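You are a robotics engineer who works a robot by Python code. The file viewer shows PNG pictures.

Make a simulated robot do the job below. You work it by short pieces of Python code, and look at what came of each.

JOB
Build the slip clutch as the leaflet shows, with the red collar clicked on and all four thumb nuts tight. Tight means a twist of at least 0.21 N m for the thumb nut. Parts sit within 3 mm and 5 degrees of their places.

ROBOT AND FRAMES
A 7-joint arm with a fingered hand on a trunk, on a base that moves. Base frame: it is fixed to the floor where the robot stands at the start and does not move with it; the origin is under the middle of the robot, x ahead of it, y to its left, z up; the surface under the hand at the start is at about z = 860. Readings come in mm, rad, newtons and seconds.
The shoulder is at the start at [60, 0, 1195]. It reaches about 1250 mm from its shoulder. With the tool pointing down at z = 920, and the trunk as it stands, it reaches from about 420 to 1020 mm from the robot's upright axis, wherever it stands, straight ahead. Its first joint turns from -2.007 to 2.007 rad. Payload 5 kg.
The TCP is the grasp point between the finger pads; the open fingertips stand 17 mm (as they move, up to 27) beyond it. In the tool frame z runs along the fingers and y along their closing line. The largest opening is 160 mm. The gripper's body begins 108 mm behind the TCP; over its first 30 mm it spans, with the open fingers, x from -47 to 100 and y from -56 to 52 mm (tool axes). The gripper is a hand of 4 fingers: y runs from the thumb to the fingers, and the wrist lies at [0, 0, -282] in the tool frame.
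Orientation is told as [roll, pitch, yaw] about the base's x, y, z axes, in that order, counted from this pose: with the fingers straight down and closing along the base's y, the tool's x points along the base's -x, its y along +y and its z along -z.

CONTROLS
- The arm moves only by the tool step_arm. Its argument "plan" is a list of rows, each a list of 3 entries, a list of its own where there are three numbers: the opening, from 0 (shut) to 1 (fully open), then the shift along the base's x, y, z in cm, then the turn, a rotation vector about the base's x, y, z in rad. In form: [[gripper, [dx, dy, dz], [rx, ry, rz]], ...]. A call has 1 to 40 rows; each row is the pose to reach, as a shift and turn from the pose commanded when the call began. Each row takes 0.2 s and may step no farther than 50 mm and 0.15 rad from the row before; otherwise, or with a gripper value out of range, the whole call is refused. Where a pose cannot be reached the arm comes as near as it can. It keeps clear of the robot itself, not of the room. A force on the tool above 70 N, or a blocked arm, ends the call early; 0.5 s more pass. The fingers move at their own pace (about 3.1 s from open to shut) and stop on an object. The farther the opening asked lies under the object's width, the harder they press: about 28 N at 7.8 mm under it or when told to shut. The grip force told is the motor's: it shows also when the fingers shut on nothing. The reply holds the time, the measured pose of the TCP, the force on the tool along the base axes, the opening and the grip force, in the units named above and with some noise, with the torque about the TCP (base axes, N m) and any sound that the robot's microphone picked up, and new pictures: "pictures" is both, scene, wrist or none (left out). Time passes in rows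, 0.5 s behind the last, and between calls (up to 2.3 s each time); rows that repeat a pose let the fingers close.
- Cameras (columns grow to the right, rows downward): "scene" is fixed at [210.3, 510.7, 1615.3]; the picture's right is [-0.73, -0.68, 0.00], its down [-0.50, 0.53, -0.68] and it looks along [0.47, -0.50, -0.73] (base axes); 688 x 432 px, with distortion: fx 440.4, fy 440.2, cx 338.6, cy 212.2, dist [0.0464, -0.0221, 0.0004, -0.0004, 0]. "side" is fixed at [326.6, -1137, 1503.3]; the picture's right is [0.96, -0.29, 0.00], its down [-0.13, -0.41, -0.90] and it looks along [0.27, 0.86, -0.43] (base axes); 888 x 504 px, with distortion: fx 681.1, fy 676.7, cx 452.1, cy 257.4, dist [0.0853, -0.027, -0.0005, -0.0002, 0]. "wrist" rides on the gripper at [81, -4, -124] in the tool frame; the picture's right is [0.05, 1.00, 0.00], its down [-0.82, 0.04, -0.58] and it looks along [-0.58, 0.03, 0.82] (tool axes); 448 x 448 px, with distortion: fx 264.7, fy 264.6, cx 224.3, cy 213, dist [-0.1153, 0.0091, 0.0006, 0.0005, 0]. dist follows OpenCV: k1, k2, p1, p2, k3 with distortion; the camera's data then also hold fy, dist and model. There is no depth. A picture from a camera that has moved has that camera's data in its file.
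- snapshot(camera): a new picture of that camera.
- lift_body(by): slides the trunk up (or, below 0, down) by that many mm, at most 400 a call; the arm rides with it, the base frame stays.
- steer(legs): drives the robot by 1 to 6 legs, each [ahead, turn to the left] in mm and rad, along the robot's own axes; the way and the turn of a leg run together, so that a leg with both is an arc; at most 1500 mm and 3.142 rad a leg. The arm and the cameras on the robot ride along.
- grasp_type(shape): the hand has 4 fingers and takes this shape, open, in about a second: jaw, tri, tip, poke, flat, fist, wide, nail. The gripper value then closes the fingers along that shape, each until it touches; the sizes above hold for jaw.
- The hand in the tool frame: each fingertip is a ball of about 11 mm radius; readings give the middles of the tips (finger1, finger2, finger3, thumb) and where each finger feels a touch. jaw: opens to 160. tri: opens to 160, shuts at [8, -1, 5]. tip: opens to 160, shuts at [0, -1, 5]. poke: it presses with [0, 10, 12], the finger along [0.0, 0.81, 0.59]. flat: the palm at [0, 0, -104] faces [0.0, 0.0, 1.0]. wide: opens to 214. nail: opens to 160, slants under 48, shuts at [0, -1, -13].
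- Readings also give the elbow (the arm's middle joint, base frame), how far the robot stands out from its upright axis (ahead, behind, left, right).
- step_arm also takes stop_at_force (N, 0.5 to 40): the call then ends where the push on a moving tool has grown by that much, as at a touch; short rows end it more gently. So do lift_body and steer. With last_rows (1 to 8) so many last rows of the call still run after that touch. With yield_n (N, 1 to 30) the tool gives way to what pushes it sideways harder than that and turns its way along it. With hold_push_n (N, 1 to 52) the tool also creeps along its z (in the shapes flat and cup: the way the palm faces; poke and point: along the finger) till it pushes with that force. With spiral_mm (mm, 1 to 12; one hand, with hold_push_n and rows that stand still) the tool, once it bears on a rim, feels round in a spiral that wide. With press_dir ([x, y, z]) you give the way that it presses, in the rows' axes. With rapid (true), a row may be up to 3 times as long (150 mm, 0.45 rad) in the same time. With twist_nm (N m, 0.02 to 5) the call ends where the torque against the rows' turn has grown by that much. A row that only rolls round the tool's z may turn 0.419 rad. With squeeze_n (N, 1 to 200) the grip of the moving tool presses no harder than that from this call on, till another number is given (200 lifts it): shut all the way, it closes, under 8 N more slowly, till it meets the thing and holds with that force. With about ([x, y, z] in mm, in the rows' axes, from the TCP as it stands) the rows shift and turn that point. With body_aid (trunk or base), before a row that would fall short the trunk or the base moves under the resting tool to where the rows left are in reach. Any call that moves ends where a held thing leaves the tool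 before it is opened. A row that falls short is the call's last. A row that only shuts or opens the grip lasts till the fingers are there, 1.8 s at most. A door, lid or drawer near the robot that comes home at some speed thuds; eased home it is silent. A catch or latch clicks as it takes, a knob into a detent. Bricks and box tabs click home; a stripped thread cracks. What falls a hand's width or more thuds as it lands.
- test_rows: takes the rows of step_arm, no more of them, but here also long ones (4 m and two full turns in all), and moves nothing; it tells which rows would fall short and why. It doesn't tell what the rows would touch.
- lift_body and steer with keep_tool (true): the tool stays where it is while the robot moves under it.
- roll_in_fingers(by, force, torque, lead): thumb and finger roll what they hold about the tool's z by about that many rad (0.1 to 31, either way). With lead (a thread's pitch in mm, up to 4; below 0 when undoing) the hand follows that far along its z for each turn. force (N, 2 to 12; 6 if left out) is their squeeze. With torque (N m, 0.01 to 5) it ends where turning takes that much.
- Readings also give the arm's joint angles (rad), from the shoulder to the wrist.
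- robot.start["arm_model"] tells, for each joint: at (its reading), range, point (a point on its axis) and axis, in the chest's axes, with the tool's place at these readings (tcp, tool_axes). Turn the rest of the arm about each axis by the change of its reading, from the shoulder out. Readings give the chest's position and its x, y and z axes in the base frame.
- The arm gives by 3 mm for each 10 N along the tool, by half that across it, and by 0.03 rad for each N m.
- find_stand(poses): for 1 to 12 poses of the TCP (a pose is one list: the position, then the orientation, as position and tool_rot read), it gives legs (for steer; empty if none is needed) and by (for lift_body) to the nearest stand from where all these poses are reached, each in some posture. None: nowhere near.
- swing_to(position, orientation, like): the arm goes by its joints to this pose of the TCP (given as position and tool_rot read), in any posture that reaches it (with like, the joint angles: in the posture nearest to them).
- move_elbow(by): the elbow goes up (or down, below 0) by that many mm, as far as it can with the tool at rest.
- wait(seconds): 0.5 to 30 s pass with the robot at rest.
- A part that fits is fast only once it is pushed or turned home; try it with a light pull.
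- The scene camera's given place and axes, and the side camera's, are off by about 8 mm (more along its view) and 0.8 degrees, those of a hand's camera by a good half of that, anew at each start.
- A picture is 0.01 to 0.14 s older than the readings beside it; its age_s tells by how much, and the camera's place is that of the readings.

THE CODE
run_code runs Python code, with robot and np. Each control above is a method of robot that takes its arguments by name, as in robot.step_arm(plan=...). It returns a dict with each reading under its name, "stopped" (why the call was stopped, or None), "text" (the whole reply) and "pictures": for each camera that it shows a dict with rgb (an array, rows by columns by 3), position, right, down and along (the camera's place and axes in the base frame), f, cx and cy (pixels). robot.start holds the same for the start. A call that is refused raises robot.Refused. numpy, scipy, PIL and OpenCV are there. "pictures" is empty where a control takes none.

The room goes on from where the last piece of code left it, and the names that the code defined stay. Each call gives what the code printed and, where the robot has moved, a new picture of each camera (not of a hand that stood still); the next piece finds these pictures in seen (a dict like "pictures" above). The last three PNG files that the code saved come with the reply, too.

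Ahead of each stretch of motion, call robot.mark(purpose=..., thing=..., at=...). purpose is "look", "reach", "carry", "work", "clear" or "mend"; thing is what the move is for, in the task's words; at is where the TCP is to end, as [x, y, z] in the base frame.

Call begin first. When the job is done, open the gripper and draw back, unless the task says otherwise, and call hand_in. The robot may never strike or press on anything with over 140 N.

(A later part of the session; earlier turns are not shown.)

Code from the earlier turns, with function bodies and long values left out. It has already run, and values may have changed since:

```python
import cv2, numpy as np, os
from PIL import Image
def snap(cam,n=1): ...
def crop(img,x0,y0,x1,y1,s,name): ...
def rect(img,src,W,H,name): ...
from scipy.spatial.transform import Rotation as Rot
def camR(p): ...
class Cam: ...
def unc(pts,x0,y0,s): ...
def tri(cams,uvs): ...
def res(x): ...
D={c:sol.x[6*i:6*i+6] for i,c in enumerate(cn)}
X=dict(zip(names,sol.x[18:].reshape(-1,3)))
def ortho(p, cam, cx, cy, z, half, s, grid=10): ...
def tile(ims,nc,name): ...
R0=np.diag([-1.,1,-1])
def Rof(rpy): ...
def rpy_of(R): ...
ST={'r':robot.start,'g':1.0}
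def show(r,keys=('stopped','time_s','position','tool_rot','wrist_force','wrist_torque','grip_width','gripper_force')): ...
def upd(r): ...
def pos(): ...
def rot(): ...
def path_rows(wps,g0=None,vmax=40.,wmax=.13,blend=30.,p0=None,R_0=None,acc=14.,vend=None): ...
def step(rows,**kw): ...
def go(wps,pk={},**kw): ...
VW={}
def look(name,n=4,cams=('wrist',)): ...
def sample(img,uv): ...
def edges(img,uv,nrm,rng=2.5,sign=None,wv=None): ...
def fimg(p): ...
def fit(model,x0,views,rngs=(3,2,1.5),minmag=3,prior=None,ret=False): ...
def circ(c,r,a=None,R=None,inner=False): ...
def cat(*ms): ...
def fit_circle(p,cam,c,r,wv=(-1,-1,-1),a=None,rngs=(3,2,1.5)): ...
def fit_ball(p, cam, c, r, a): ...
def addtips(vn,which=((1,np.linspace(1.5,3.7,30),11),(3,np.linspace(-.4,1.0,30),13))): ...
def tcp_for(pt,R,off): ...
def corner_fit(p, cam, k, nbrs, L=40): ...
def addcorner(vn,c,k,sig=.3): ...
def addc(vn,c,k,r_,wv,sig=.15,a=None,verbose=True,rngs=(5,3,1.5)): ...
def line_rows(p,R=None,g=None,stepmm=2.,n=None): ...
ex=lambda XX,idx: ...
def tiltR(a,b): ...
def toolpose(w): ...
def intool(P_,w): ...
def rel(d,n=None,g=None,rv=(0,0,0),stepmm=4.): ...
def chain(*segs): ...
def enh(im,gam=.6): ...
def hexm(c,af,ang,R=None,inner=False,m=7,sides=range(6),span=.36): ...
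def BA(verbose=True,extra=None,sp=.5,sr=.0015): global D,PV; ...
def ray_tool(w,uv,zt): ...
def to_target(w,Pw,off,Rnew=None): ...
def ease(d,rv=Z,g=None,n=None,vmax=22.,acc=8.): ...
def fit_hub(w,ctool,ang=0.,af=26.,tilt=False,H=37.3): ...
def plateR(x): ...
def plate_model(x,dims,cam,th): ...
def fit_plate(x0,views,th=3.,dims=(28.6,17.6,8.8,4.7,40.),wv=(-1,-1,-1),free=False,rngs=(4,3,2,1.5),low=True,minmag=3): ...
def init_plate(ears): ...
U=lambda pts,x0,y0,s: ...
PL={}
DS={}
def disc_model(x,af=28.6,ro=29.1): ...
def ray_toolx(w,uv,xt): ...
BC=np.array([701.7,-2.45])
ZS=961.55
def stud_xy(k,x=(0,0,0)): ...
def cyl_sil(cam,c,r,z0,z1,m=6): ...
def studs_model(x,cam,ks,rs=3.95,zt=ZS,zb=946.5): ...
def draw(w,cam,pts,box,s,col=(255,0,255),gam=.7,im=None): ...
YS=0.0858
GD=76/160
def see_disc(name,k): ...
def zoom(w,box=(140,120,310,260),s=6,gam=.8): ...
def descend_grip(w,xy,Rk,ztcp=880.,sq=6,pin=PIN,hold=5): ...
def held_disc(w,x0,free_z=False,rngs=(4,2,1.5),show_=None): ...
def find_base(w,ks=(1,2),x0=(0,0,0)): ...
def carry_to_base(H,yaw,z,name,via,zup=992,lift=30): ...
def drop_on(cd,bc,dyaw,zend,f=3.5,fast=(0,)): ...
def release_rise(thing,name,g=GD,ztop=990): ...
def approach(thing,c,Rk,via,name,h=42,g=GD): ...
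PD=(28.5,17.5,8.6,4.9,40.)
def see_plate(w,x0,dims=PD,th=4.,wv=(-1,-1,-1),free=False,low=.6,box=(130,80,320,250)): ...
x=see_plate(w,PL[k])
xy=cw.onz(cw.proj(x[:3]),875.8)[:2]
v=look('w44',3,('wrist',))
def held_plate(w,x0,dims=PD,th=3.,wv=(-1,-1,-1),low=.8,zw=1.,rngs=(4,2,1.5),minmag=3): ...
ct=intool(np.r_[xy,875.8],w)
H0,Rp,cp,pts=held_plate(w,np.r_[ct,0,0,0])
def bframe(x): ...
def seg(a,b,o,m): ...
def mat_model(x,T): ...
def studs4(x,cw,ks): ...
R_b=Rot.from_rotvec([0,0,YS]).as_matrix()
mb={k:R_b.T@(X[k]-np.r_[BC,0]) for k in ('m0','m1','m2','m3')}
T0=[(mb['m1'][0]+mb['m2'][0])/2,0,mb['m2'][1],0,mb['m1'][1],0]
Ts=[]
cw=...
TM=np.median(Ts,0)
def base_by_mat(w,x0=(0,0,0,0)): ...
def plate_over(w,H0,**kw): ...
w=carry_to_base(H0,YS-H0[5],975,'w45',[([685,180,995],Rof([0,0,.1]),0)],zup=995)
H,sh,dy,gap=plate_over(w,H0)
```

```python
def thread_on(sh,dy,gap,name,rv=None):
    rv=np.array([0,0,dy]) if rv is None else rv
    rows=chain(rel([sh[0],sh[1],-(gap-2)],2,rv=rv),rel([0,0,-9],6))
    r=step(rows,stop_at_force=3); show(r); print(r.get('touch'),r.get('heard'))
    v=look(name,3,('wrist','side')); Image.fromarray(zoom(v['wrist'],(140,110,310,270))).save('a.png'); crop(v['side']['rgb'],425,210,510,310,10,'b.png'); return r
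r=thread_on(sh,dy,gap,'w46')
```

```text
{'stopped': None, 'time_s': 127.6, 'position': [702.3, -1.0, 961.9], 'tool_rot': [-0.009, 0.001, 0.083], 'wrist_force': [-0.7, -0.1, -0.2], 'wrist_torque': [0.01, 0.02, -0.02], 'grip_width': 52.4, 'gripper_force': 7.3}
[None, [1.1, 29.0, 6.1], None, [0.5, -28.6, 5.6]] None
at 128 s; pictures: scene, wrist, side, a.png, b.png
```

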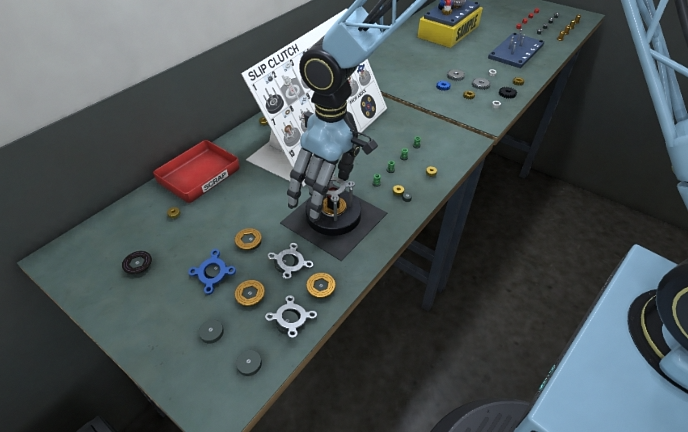

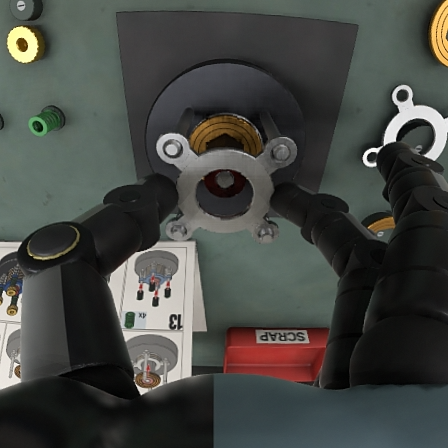

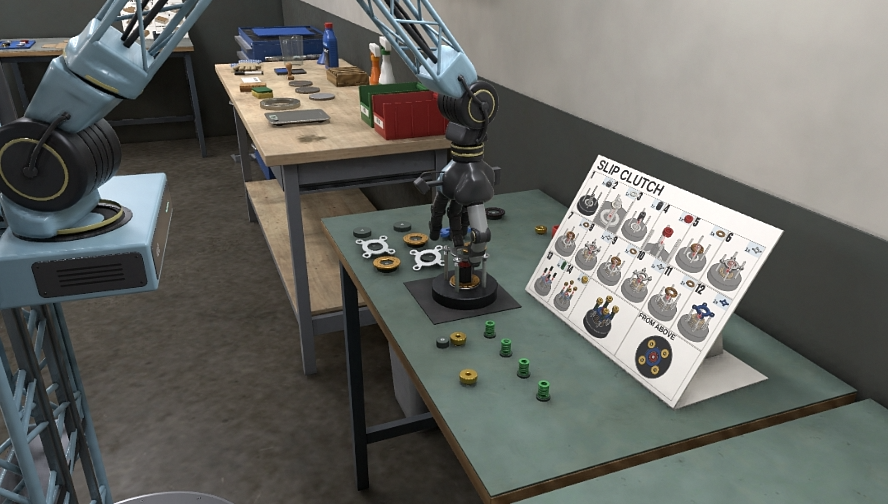

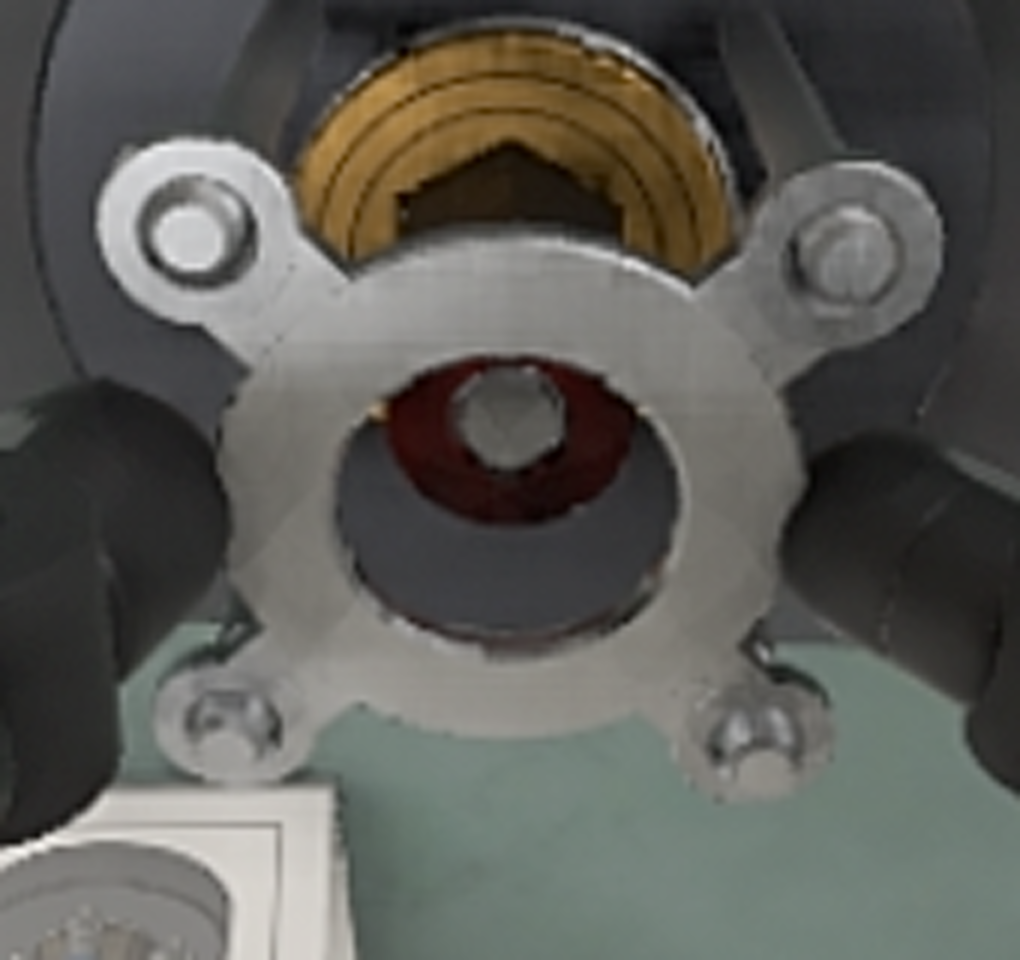

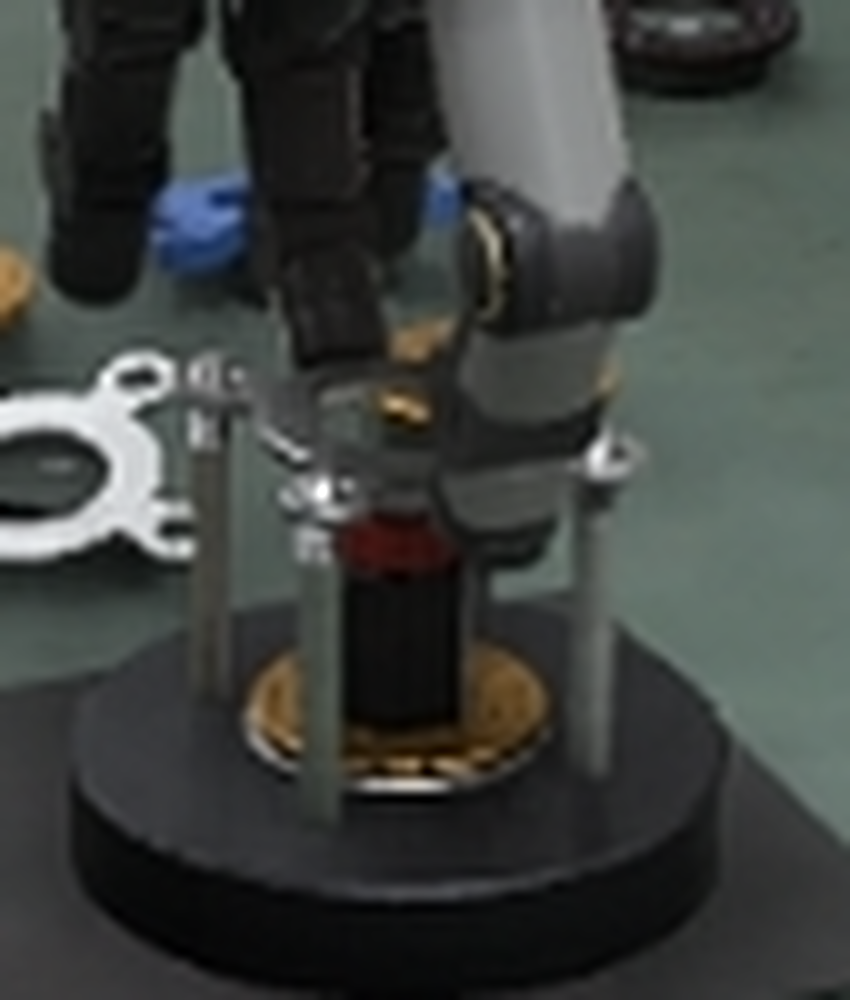

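```python
def slide_down(zend,name,f=4,dx=(0,0)):
    z0=pos()[2]
    rows=chain(rel([dx[0],dx[1],-(z0-zend-5)],stepmm=5),rel([0,0,-6],4))
    r=step(rows,stop_at_force=f); show(r); print(r.get('touch'),r.get('heard'))
    v=look(name,3,('wrist','side')); Image.fromarray(zoom(v['wrist'],(140,110,310,280))).save('a.png'); crop(v['side']['rgb'],425,210,510,310,10,'b.png'); return r
r=slide_down(908,'w47',dx=(-.3,0))
```

```text
{'stopped': None, 'time_s': 130.7, 'position': [702.4, -0.5, 906.7], 'tool_rot': [-0.009, 0.0, 0.083], 'wrist_force': [-0.6, -0.7, 0.8], 'wrist_torque': [0.04, -0.03, -0.02], 'grip_width': 52.4, 'gripper_force': 6.6}
[None, [0.9, 31.2, 9.0], None, [1.2, -29.2, 4.6]] None
at 131 s; pictures: scene, wrist, side, a.png, b.png
```

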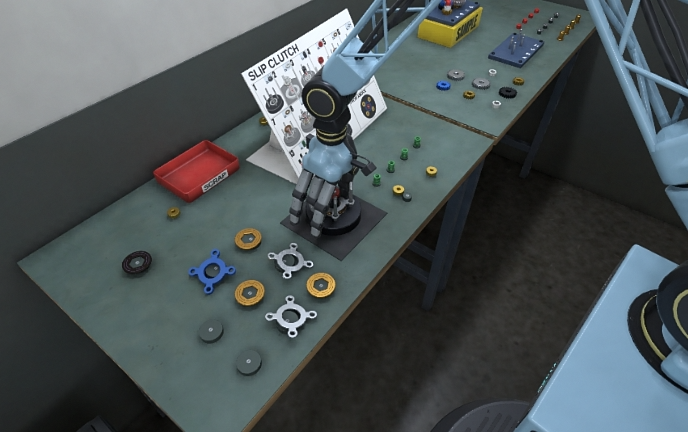

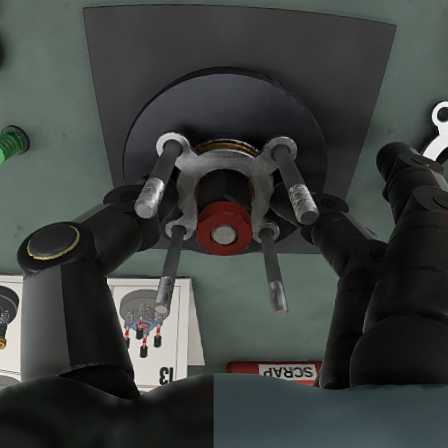

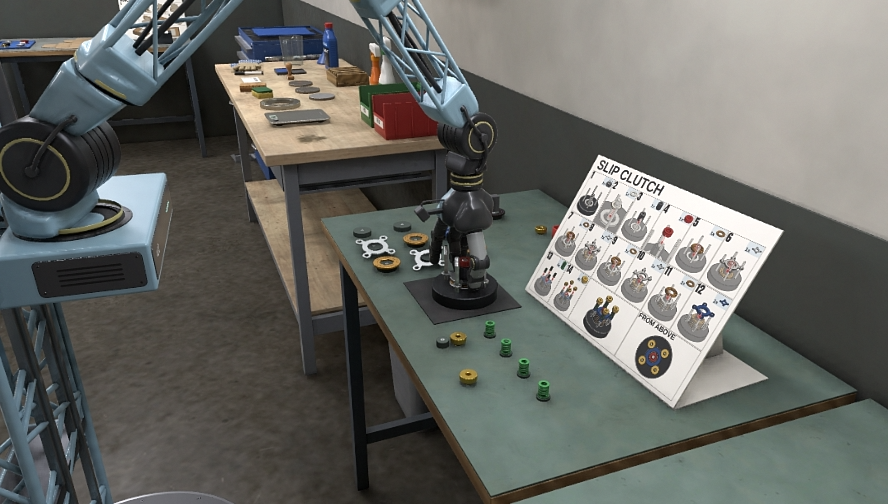

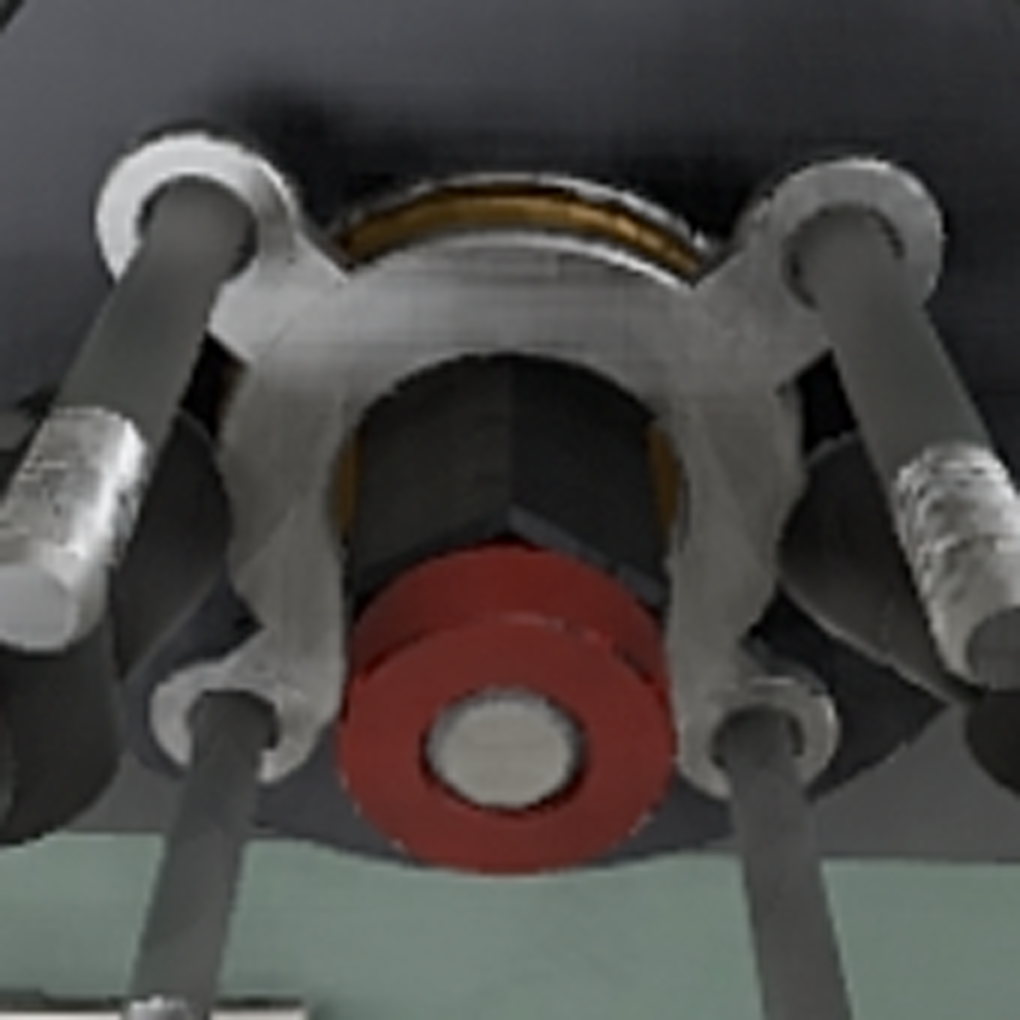

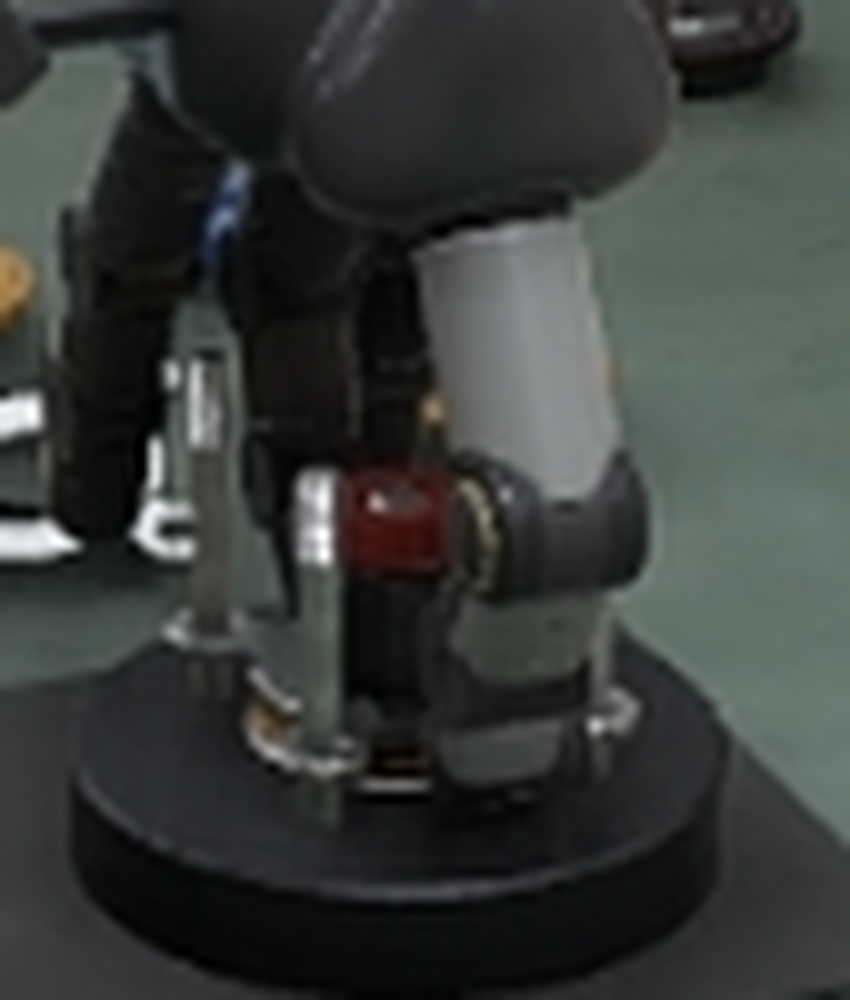

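```python
w=release_rise('steel plate','w48')
def hub_angle(w):
    cw=Cam(w,D['wrist']); xb=base_by_mat(w); R,c=bframe(xb)
    Image.fromarray(enh(ortho(w,cw,c[0],c[1],927.6+xb[3],20,20,5),.5)).save('c.png'); return c
hub_angle(w)
k='d2'; Rk=Rof([0,0,DS[k][5]])
w=approach('friction disc',np.r_[DS[k][:2],875],Rk,[([690,120,990],Rof([0,0,.1]),GD)],'w49')
w,x=see_disc('w49',k)
```

```text
{'stopped': None, 'time_s': 133.4, 'position': [702.6, -0.4, 990.6], 'tool_rot': [-0.004, 0.002, 0.083], 'wrist_force': [-0.1, -0.7, -0.4], 'wrist_torque': [0.02, 0.03, -0.01], 'grip_width': 75.5, 'gripper_force': 0.1}
None
mat [-0.45  0.32 -0.63] -0.09 0.11 80
{'stopped': None, 'time_s': 136.1, 'position': [669.6, 273.5, 921.3], 'tool_rot': [-0.002, -0.004, 0.106], 'wrist_force': [-0.6, -0.2, -0.1], 'wrist_torque': [-0.01, -0.03, 0.02], 'grip_width': 75.5, 'gripper_force': 0.0}
d2 [670.89 271.72] 4.945848331943036 [28.81 28.91] 0.16 90
at 136 s; pictures: scene, wrist, side, b.png, c.png, a.png
```

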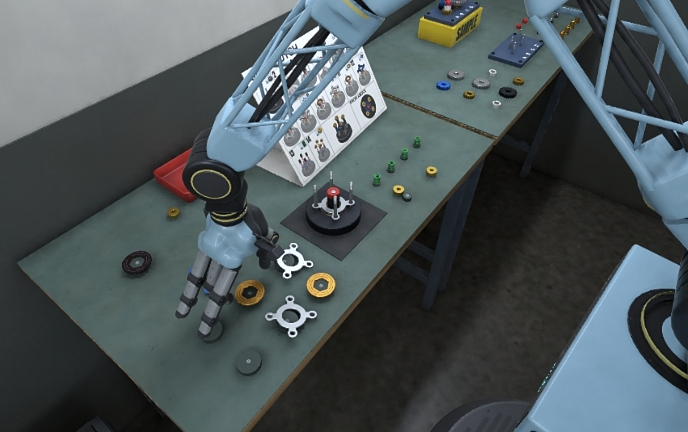

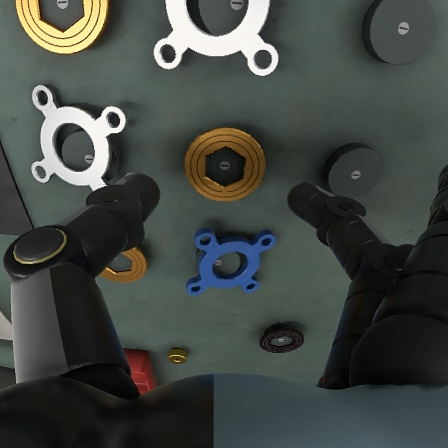

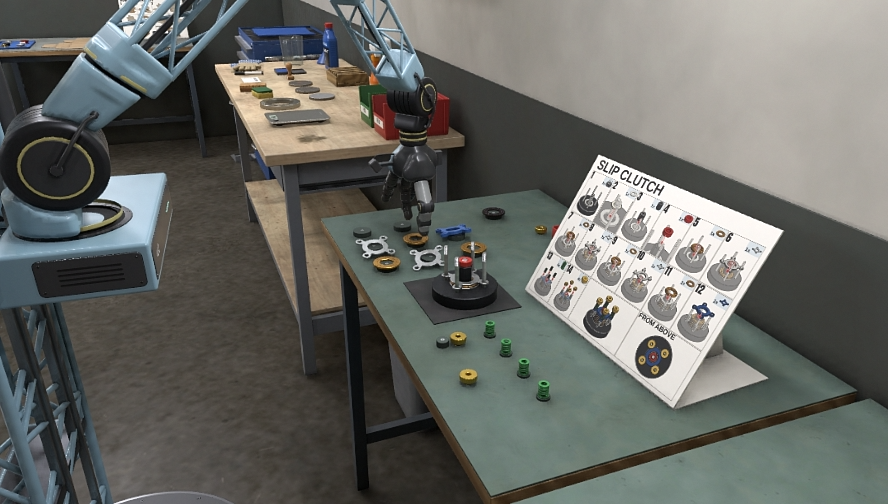

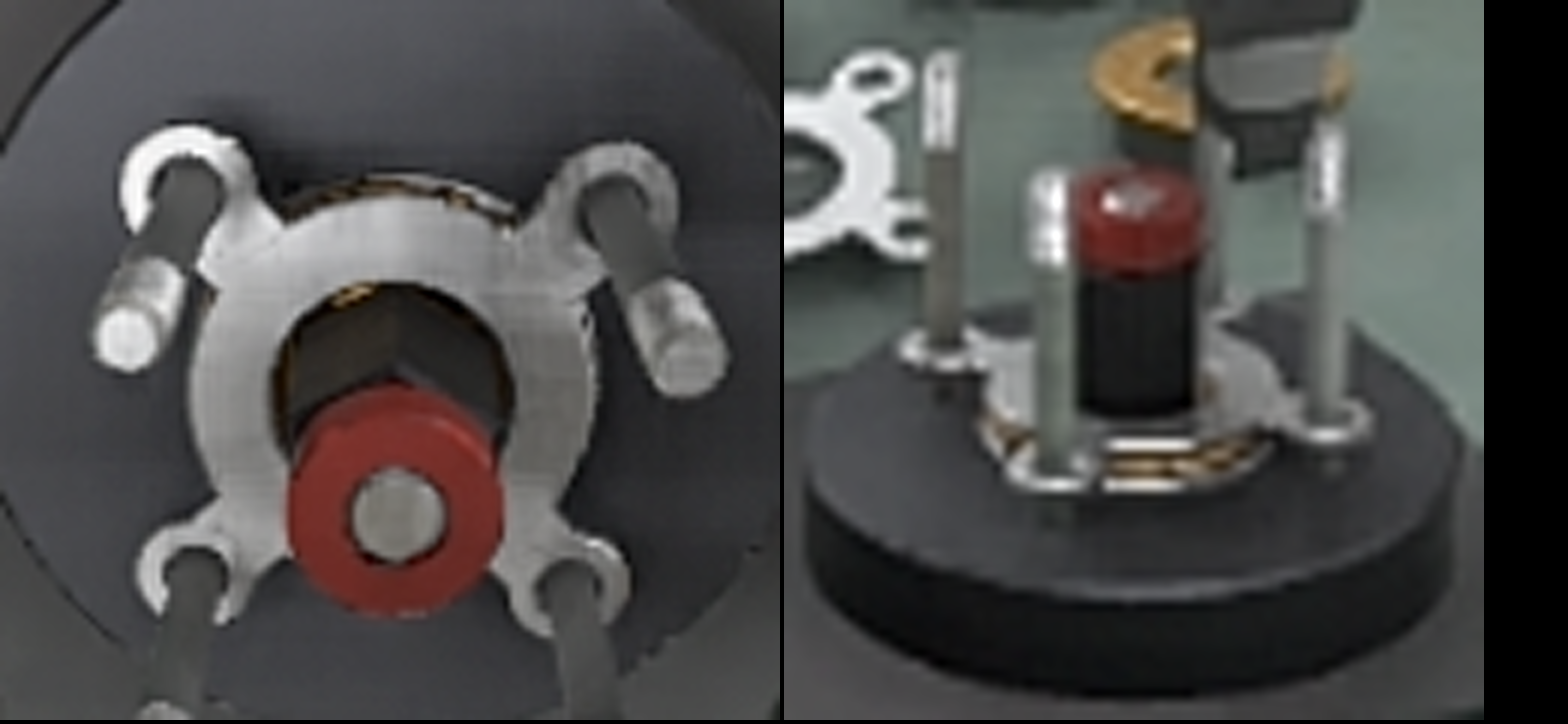

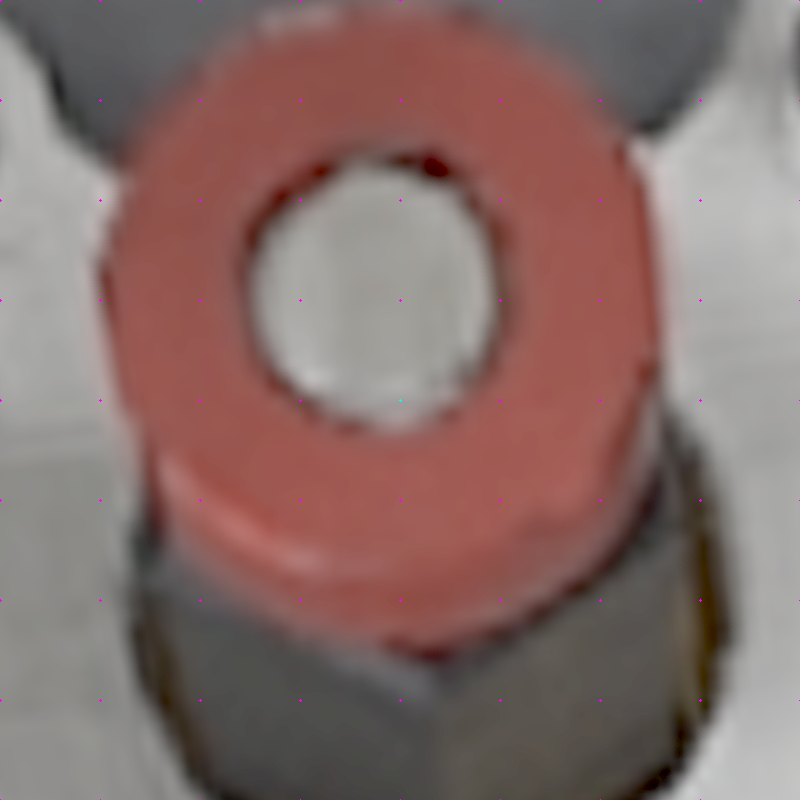

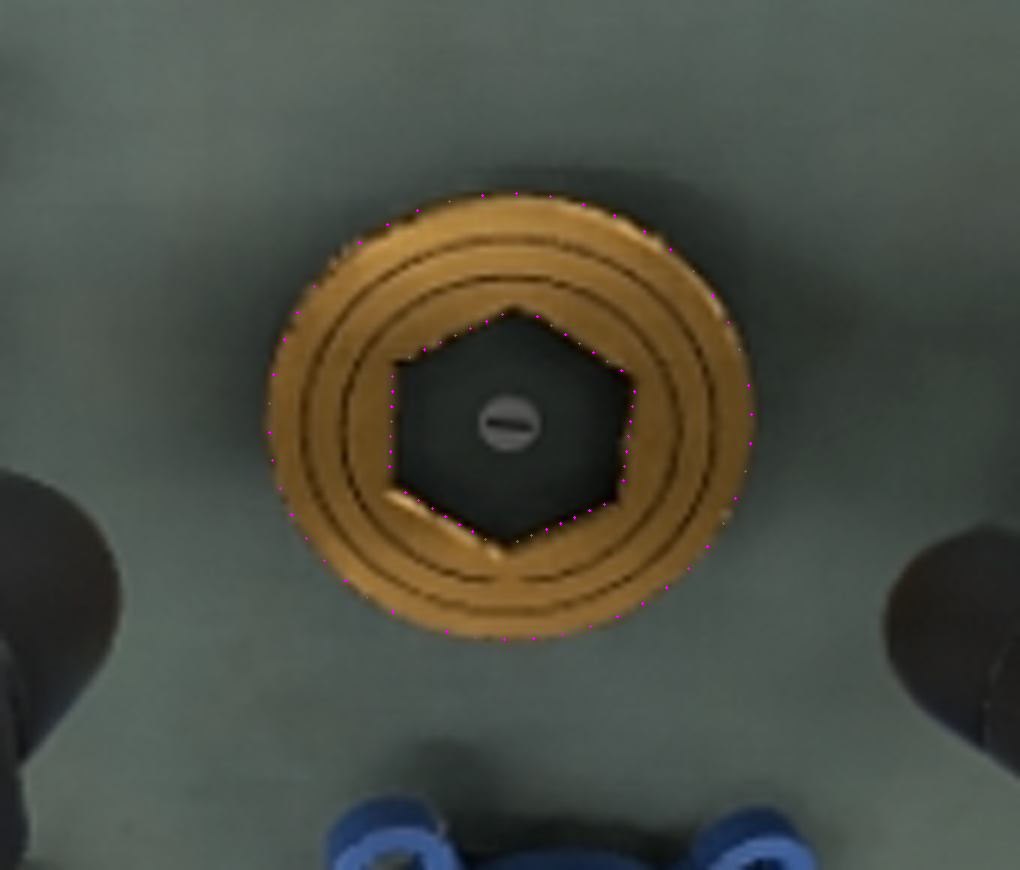

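```python
HUBA=np.radians(5.5)
def grip_ok(r,wmin=50,wmax=56,fmin=3):
    t=r.get('touch'); ok=t is not None and t[1] is not None and t[3] is not None and wmin<r['grip_width']<wmax and r['gripper_force']>fmin
    if not ok: raise Exception('grip not as expected')
def disc_cycle(k,w,x,names,via,yawk=0.):
    r=descend_grip(w,x[:2],Rof([0,0,x[2]])); 
    w=look(names[0],3,('wrist',))['wrist']; Image.fromarray(zoom(w)).save('a.png'); grip_ok(r)
    ct=intool([x[0],x[1],DS[k][2]],w); H0=held_disc(w,np.r_[ct,0,0,0])[0]
    robot.mark(purpose='carry',thing='friction disc',at=[701,0,908])
    w=carry_to_base(H0,HUBA-H0[5],957,names[1],via)
    H,Rd,cd,pts=held_disc(w,H0); bc,by,pts2=find_base(w); base_by_mat(w); dy=HUBA-(rpy_of(toolpose(w)[1])[2]+H[5]); print(cd,bc,np.degrees(dy))
    Image.fromarray(draw(w,Cam(w,D['wrist']),np.r_[pts,pts2],np.array([140,100,310,260]),6)).save('a.png')
    return cd,bc,dy
cd,bc,dy=disc_cycle(k,w,x,('w50','w51'),[([685,160,992],Rof([0,0,.09]),0)])
```

```text
move [  1.03   1.59 -41.06] [-0.    0.   -0.02]
{'stopped': None, 'time_s': 139.4, 'position': [668.2, 275.7, 880.0], 'tool_rot': [-0.002, 0.0, 0.086], 'wrist_force': [-0.7, 0.4, -0.3], 'wrist_torque': [0.03, 0.01, -0.02], 'grip_width': 51.8, 'gripper_force': 5.6}
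[[30.7, 99.3, 2.0], [-0.1, 37.7, 5.6], [-30.0, 104.0, 1.5], [-0.5, -38.0, 4.4]] [[23.4, 98.3, 9.8], [-0.3, 28.9, 5.8], None, [-0.4, -28.4, 4.0]]
held [-0.66 -1.56  4.39] [-0.96 -0.04 -0.06] 0.22 103
{'stopped': None, 'time_s': 143.0, 'position': [703.7, -1.4, 957.9], 'tool_rot': [-0.001, 0.005, 0.096], 'wrist_force': [-0.2, 0.2, -0.7], 'wrist_torque': [0.04, -0.03, -0.02], 'grip_width': 51.6, 'gripper_force': 5.8}
[701.29  -0.76 957.  ] [None, [-0.1, 28.3, 6.2], None, [0.4, -28.7, 4.2]]
held [-0.77 -1.53  4.39] [-1.02  0.03 -0.43] 0.15 102
base [1.02 0.78] 0.018933555516581876 0.21 51
mat [0.98 0.75 0.53] -0.03 0.1 80
[704.8   -1.69 953.49] [702.72  -1.67] 0.4997593229487845
at 143 s; pictures: scene, wrist, side, a.png
```

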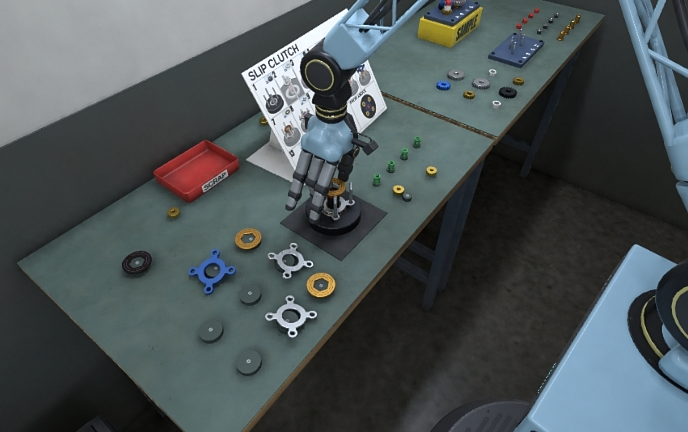

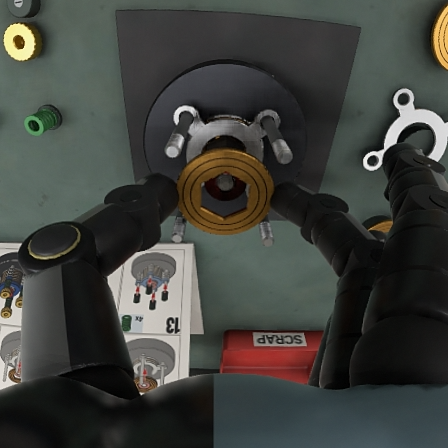

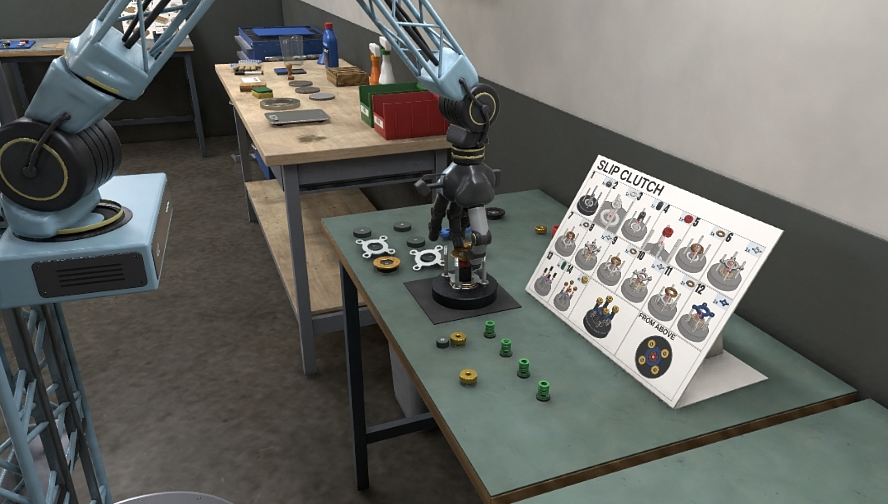

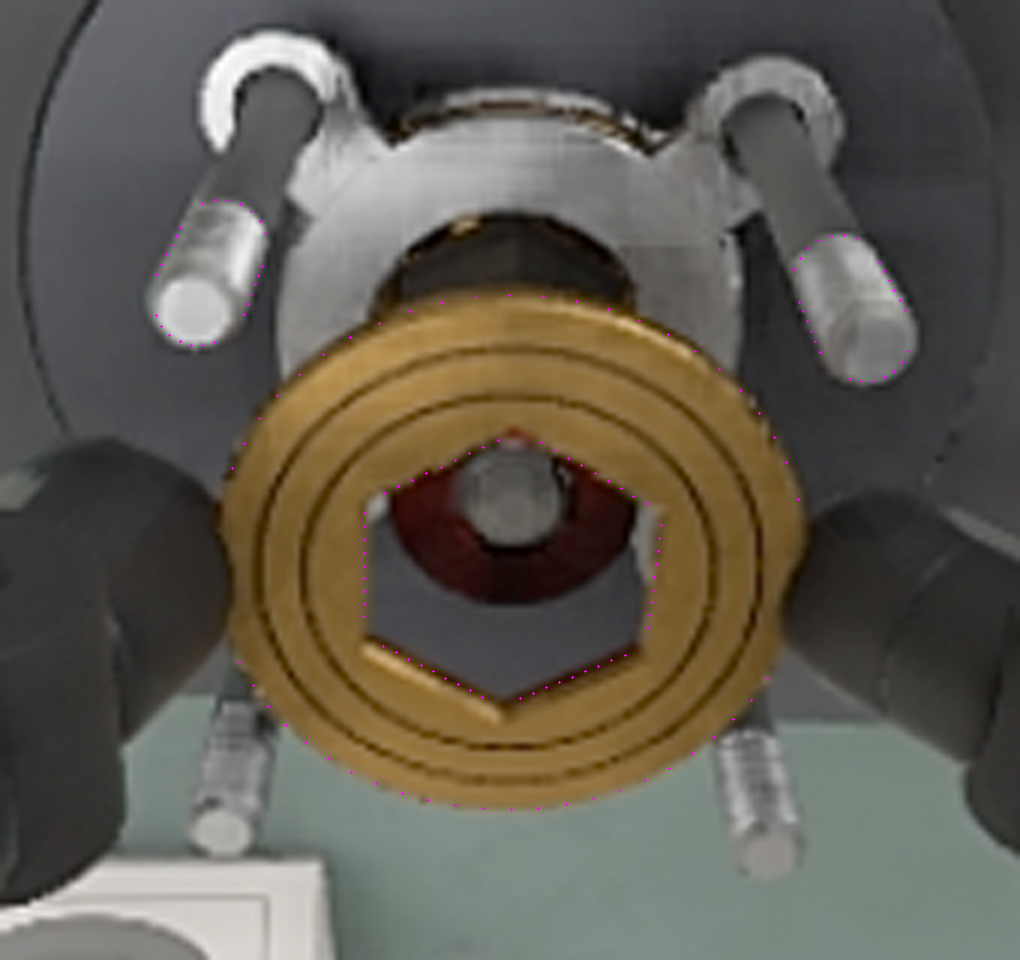

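```python
r=drop_on(cd,bc,dy,908)
v=look('w52',3,('wrist','side')); Image.fromarray(zoom(v['wrist'],(140,120,310,280))).save('a.png')
crop(v['side']['rgb'],425,210,510,310,10,'b.png')
```

```text
{'stopped': "stopped in row 17: the force on the tool changed by as much as was asked; the commanded pose now lies on the row's line, as far along as the tool got", 'time_s': 147.2, 'position': [700.6, -1.9, 906.9], 'tool_rot': [-0.001, 0.003, 0.105], 'wrist_force': [0.3, 0.6, 0.5], 'wrist_torque': [0.02, -0.02, 0.01], 'grip_width': 51.2, 'gripper_force': 6.3}
[None, [0.1, 29.2, 7.0], None, [-0.3, -27.7, 5.7]] None
at 147 s; pictures: scene, wrist, side, a.png, b.png
```

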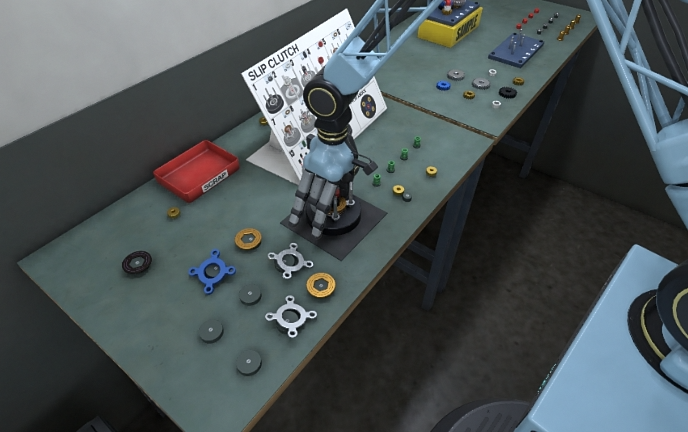

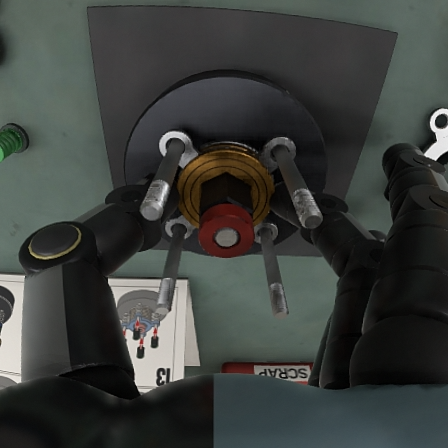

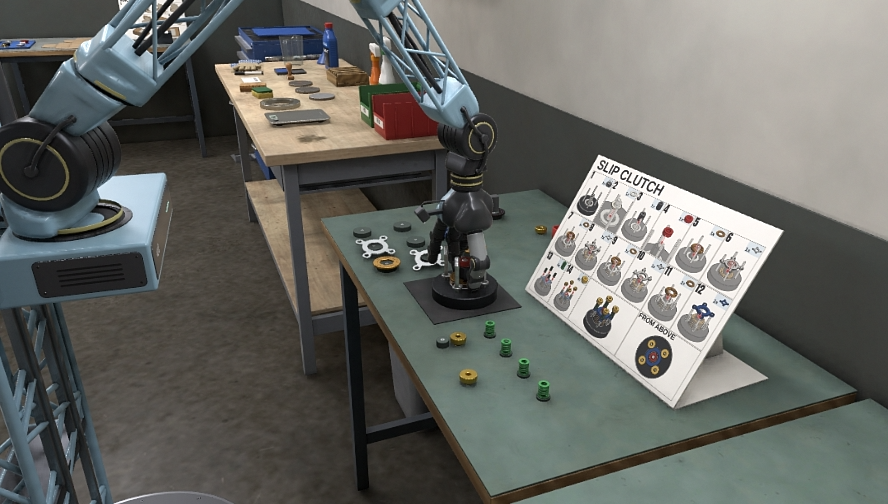

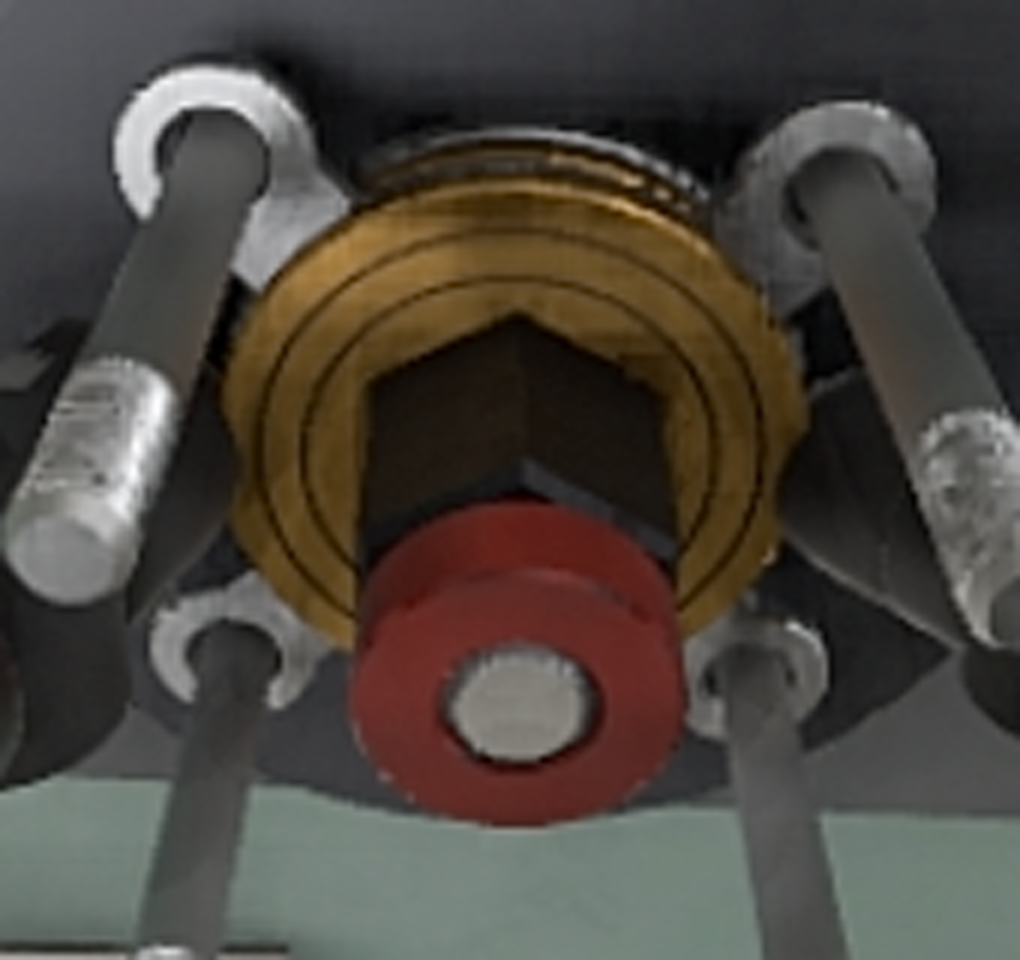

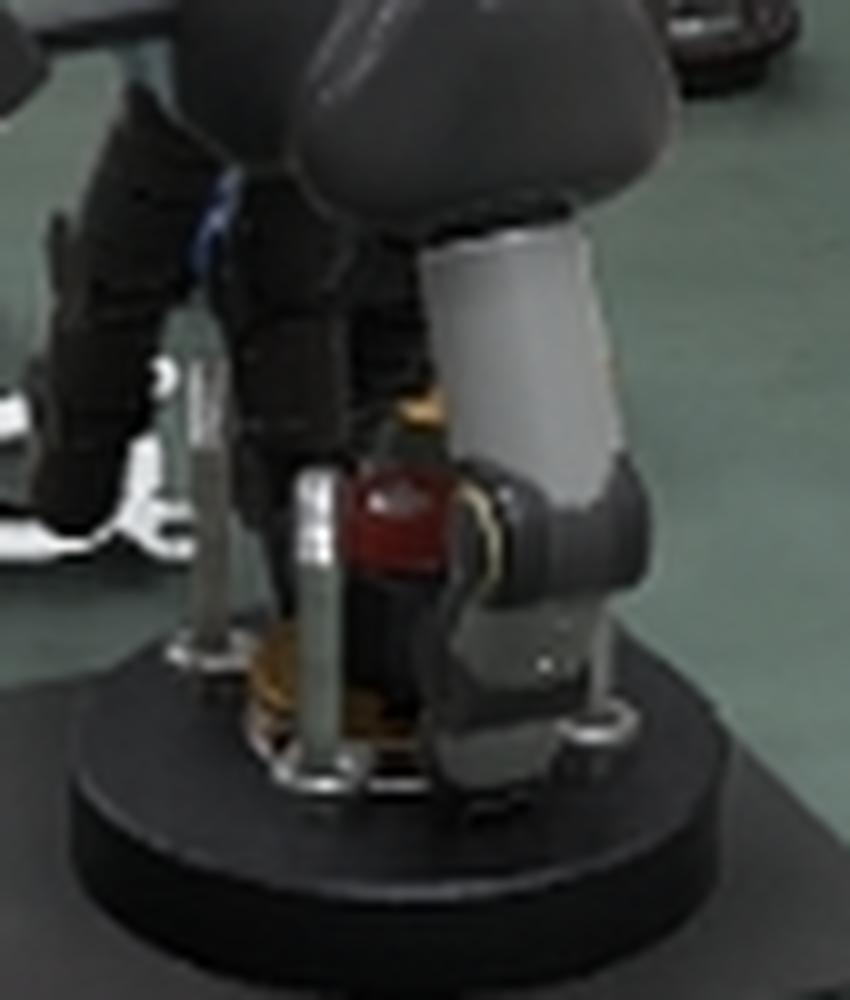

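```python
w=release_rise('friction disc','w53')
k='p2'
def Rtool_for(x,q): return plateR(x)@Rot.from_rotvec([0,0,q*np.pi/2]).as_matrix()@R0
Rk=Rtool_for(PL[k],1); print(np.degrees(rpy_of(Rk)))
cm=PL[k][:3]-plateR(PL[k])[:,2]*1.5
w=approach('steel plate',cm,Rk,[([650,105,992],Rof([0,.06,.75]),GD)],'w54')
print(ST['r']['joint angles'],ST['r']['elbow'])
x=see_plate(w,PL[k],th=3,low=.8)
```

```text
{'stopped': None, 'time_s': 149.9, 'position': [699.0, -1.4, 990.4], 'tool_rot': [-0.001, 0.001, 0.105], 'wrist_force': [0.3, -0.5, -0.7], 'wrist_torque': [0.03, 0.01, -0.01], 'grip_width': 75.4, 'gripper_force': 0.0}
None
[  0.21 -10.24  95.55]
{'stopped': None, 'time_s': 154.0, 'position': [570.4, 249.4, 921.7], 'tool_rot': [0.004, -0.176, 1.673], 'wrist_force': [0.0, 0.2, 0.1], 'wrist_torque': [0.01, -0.02, 0.0], 'grip_width': 75.5, 'gripper_force': 0.1}
[0.265, 0.742, 0.791, 2.098, -0.693, 0.532, -2.265] [416.0, -63.8, 1542.8]
plate [572.16 254.98 875.49] [10.06  0.88  5.88] [] 0.25 129
at 154 s; pictures: scene, wrist, side, b.png, a.png
```

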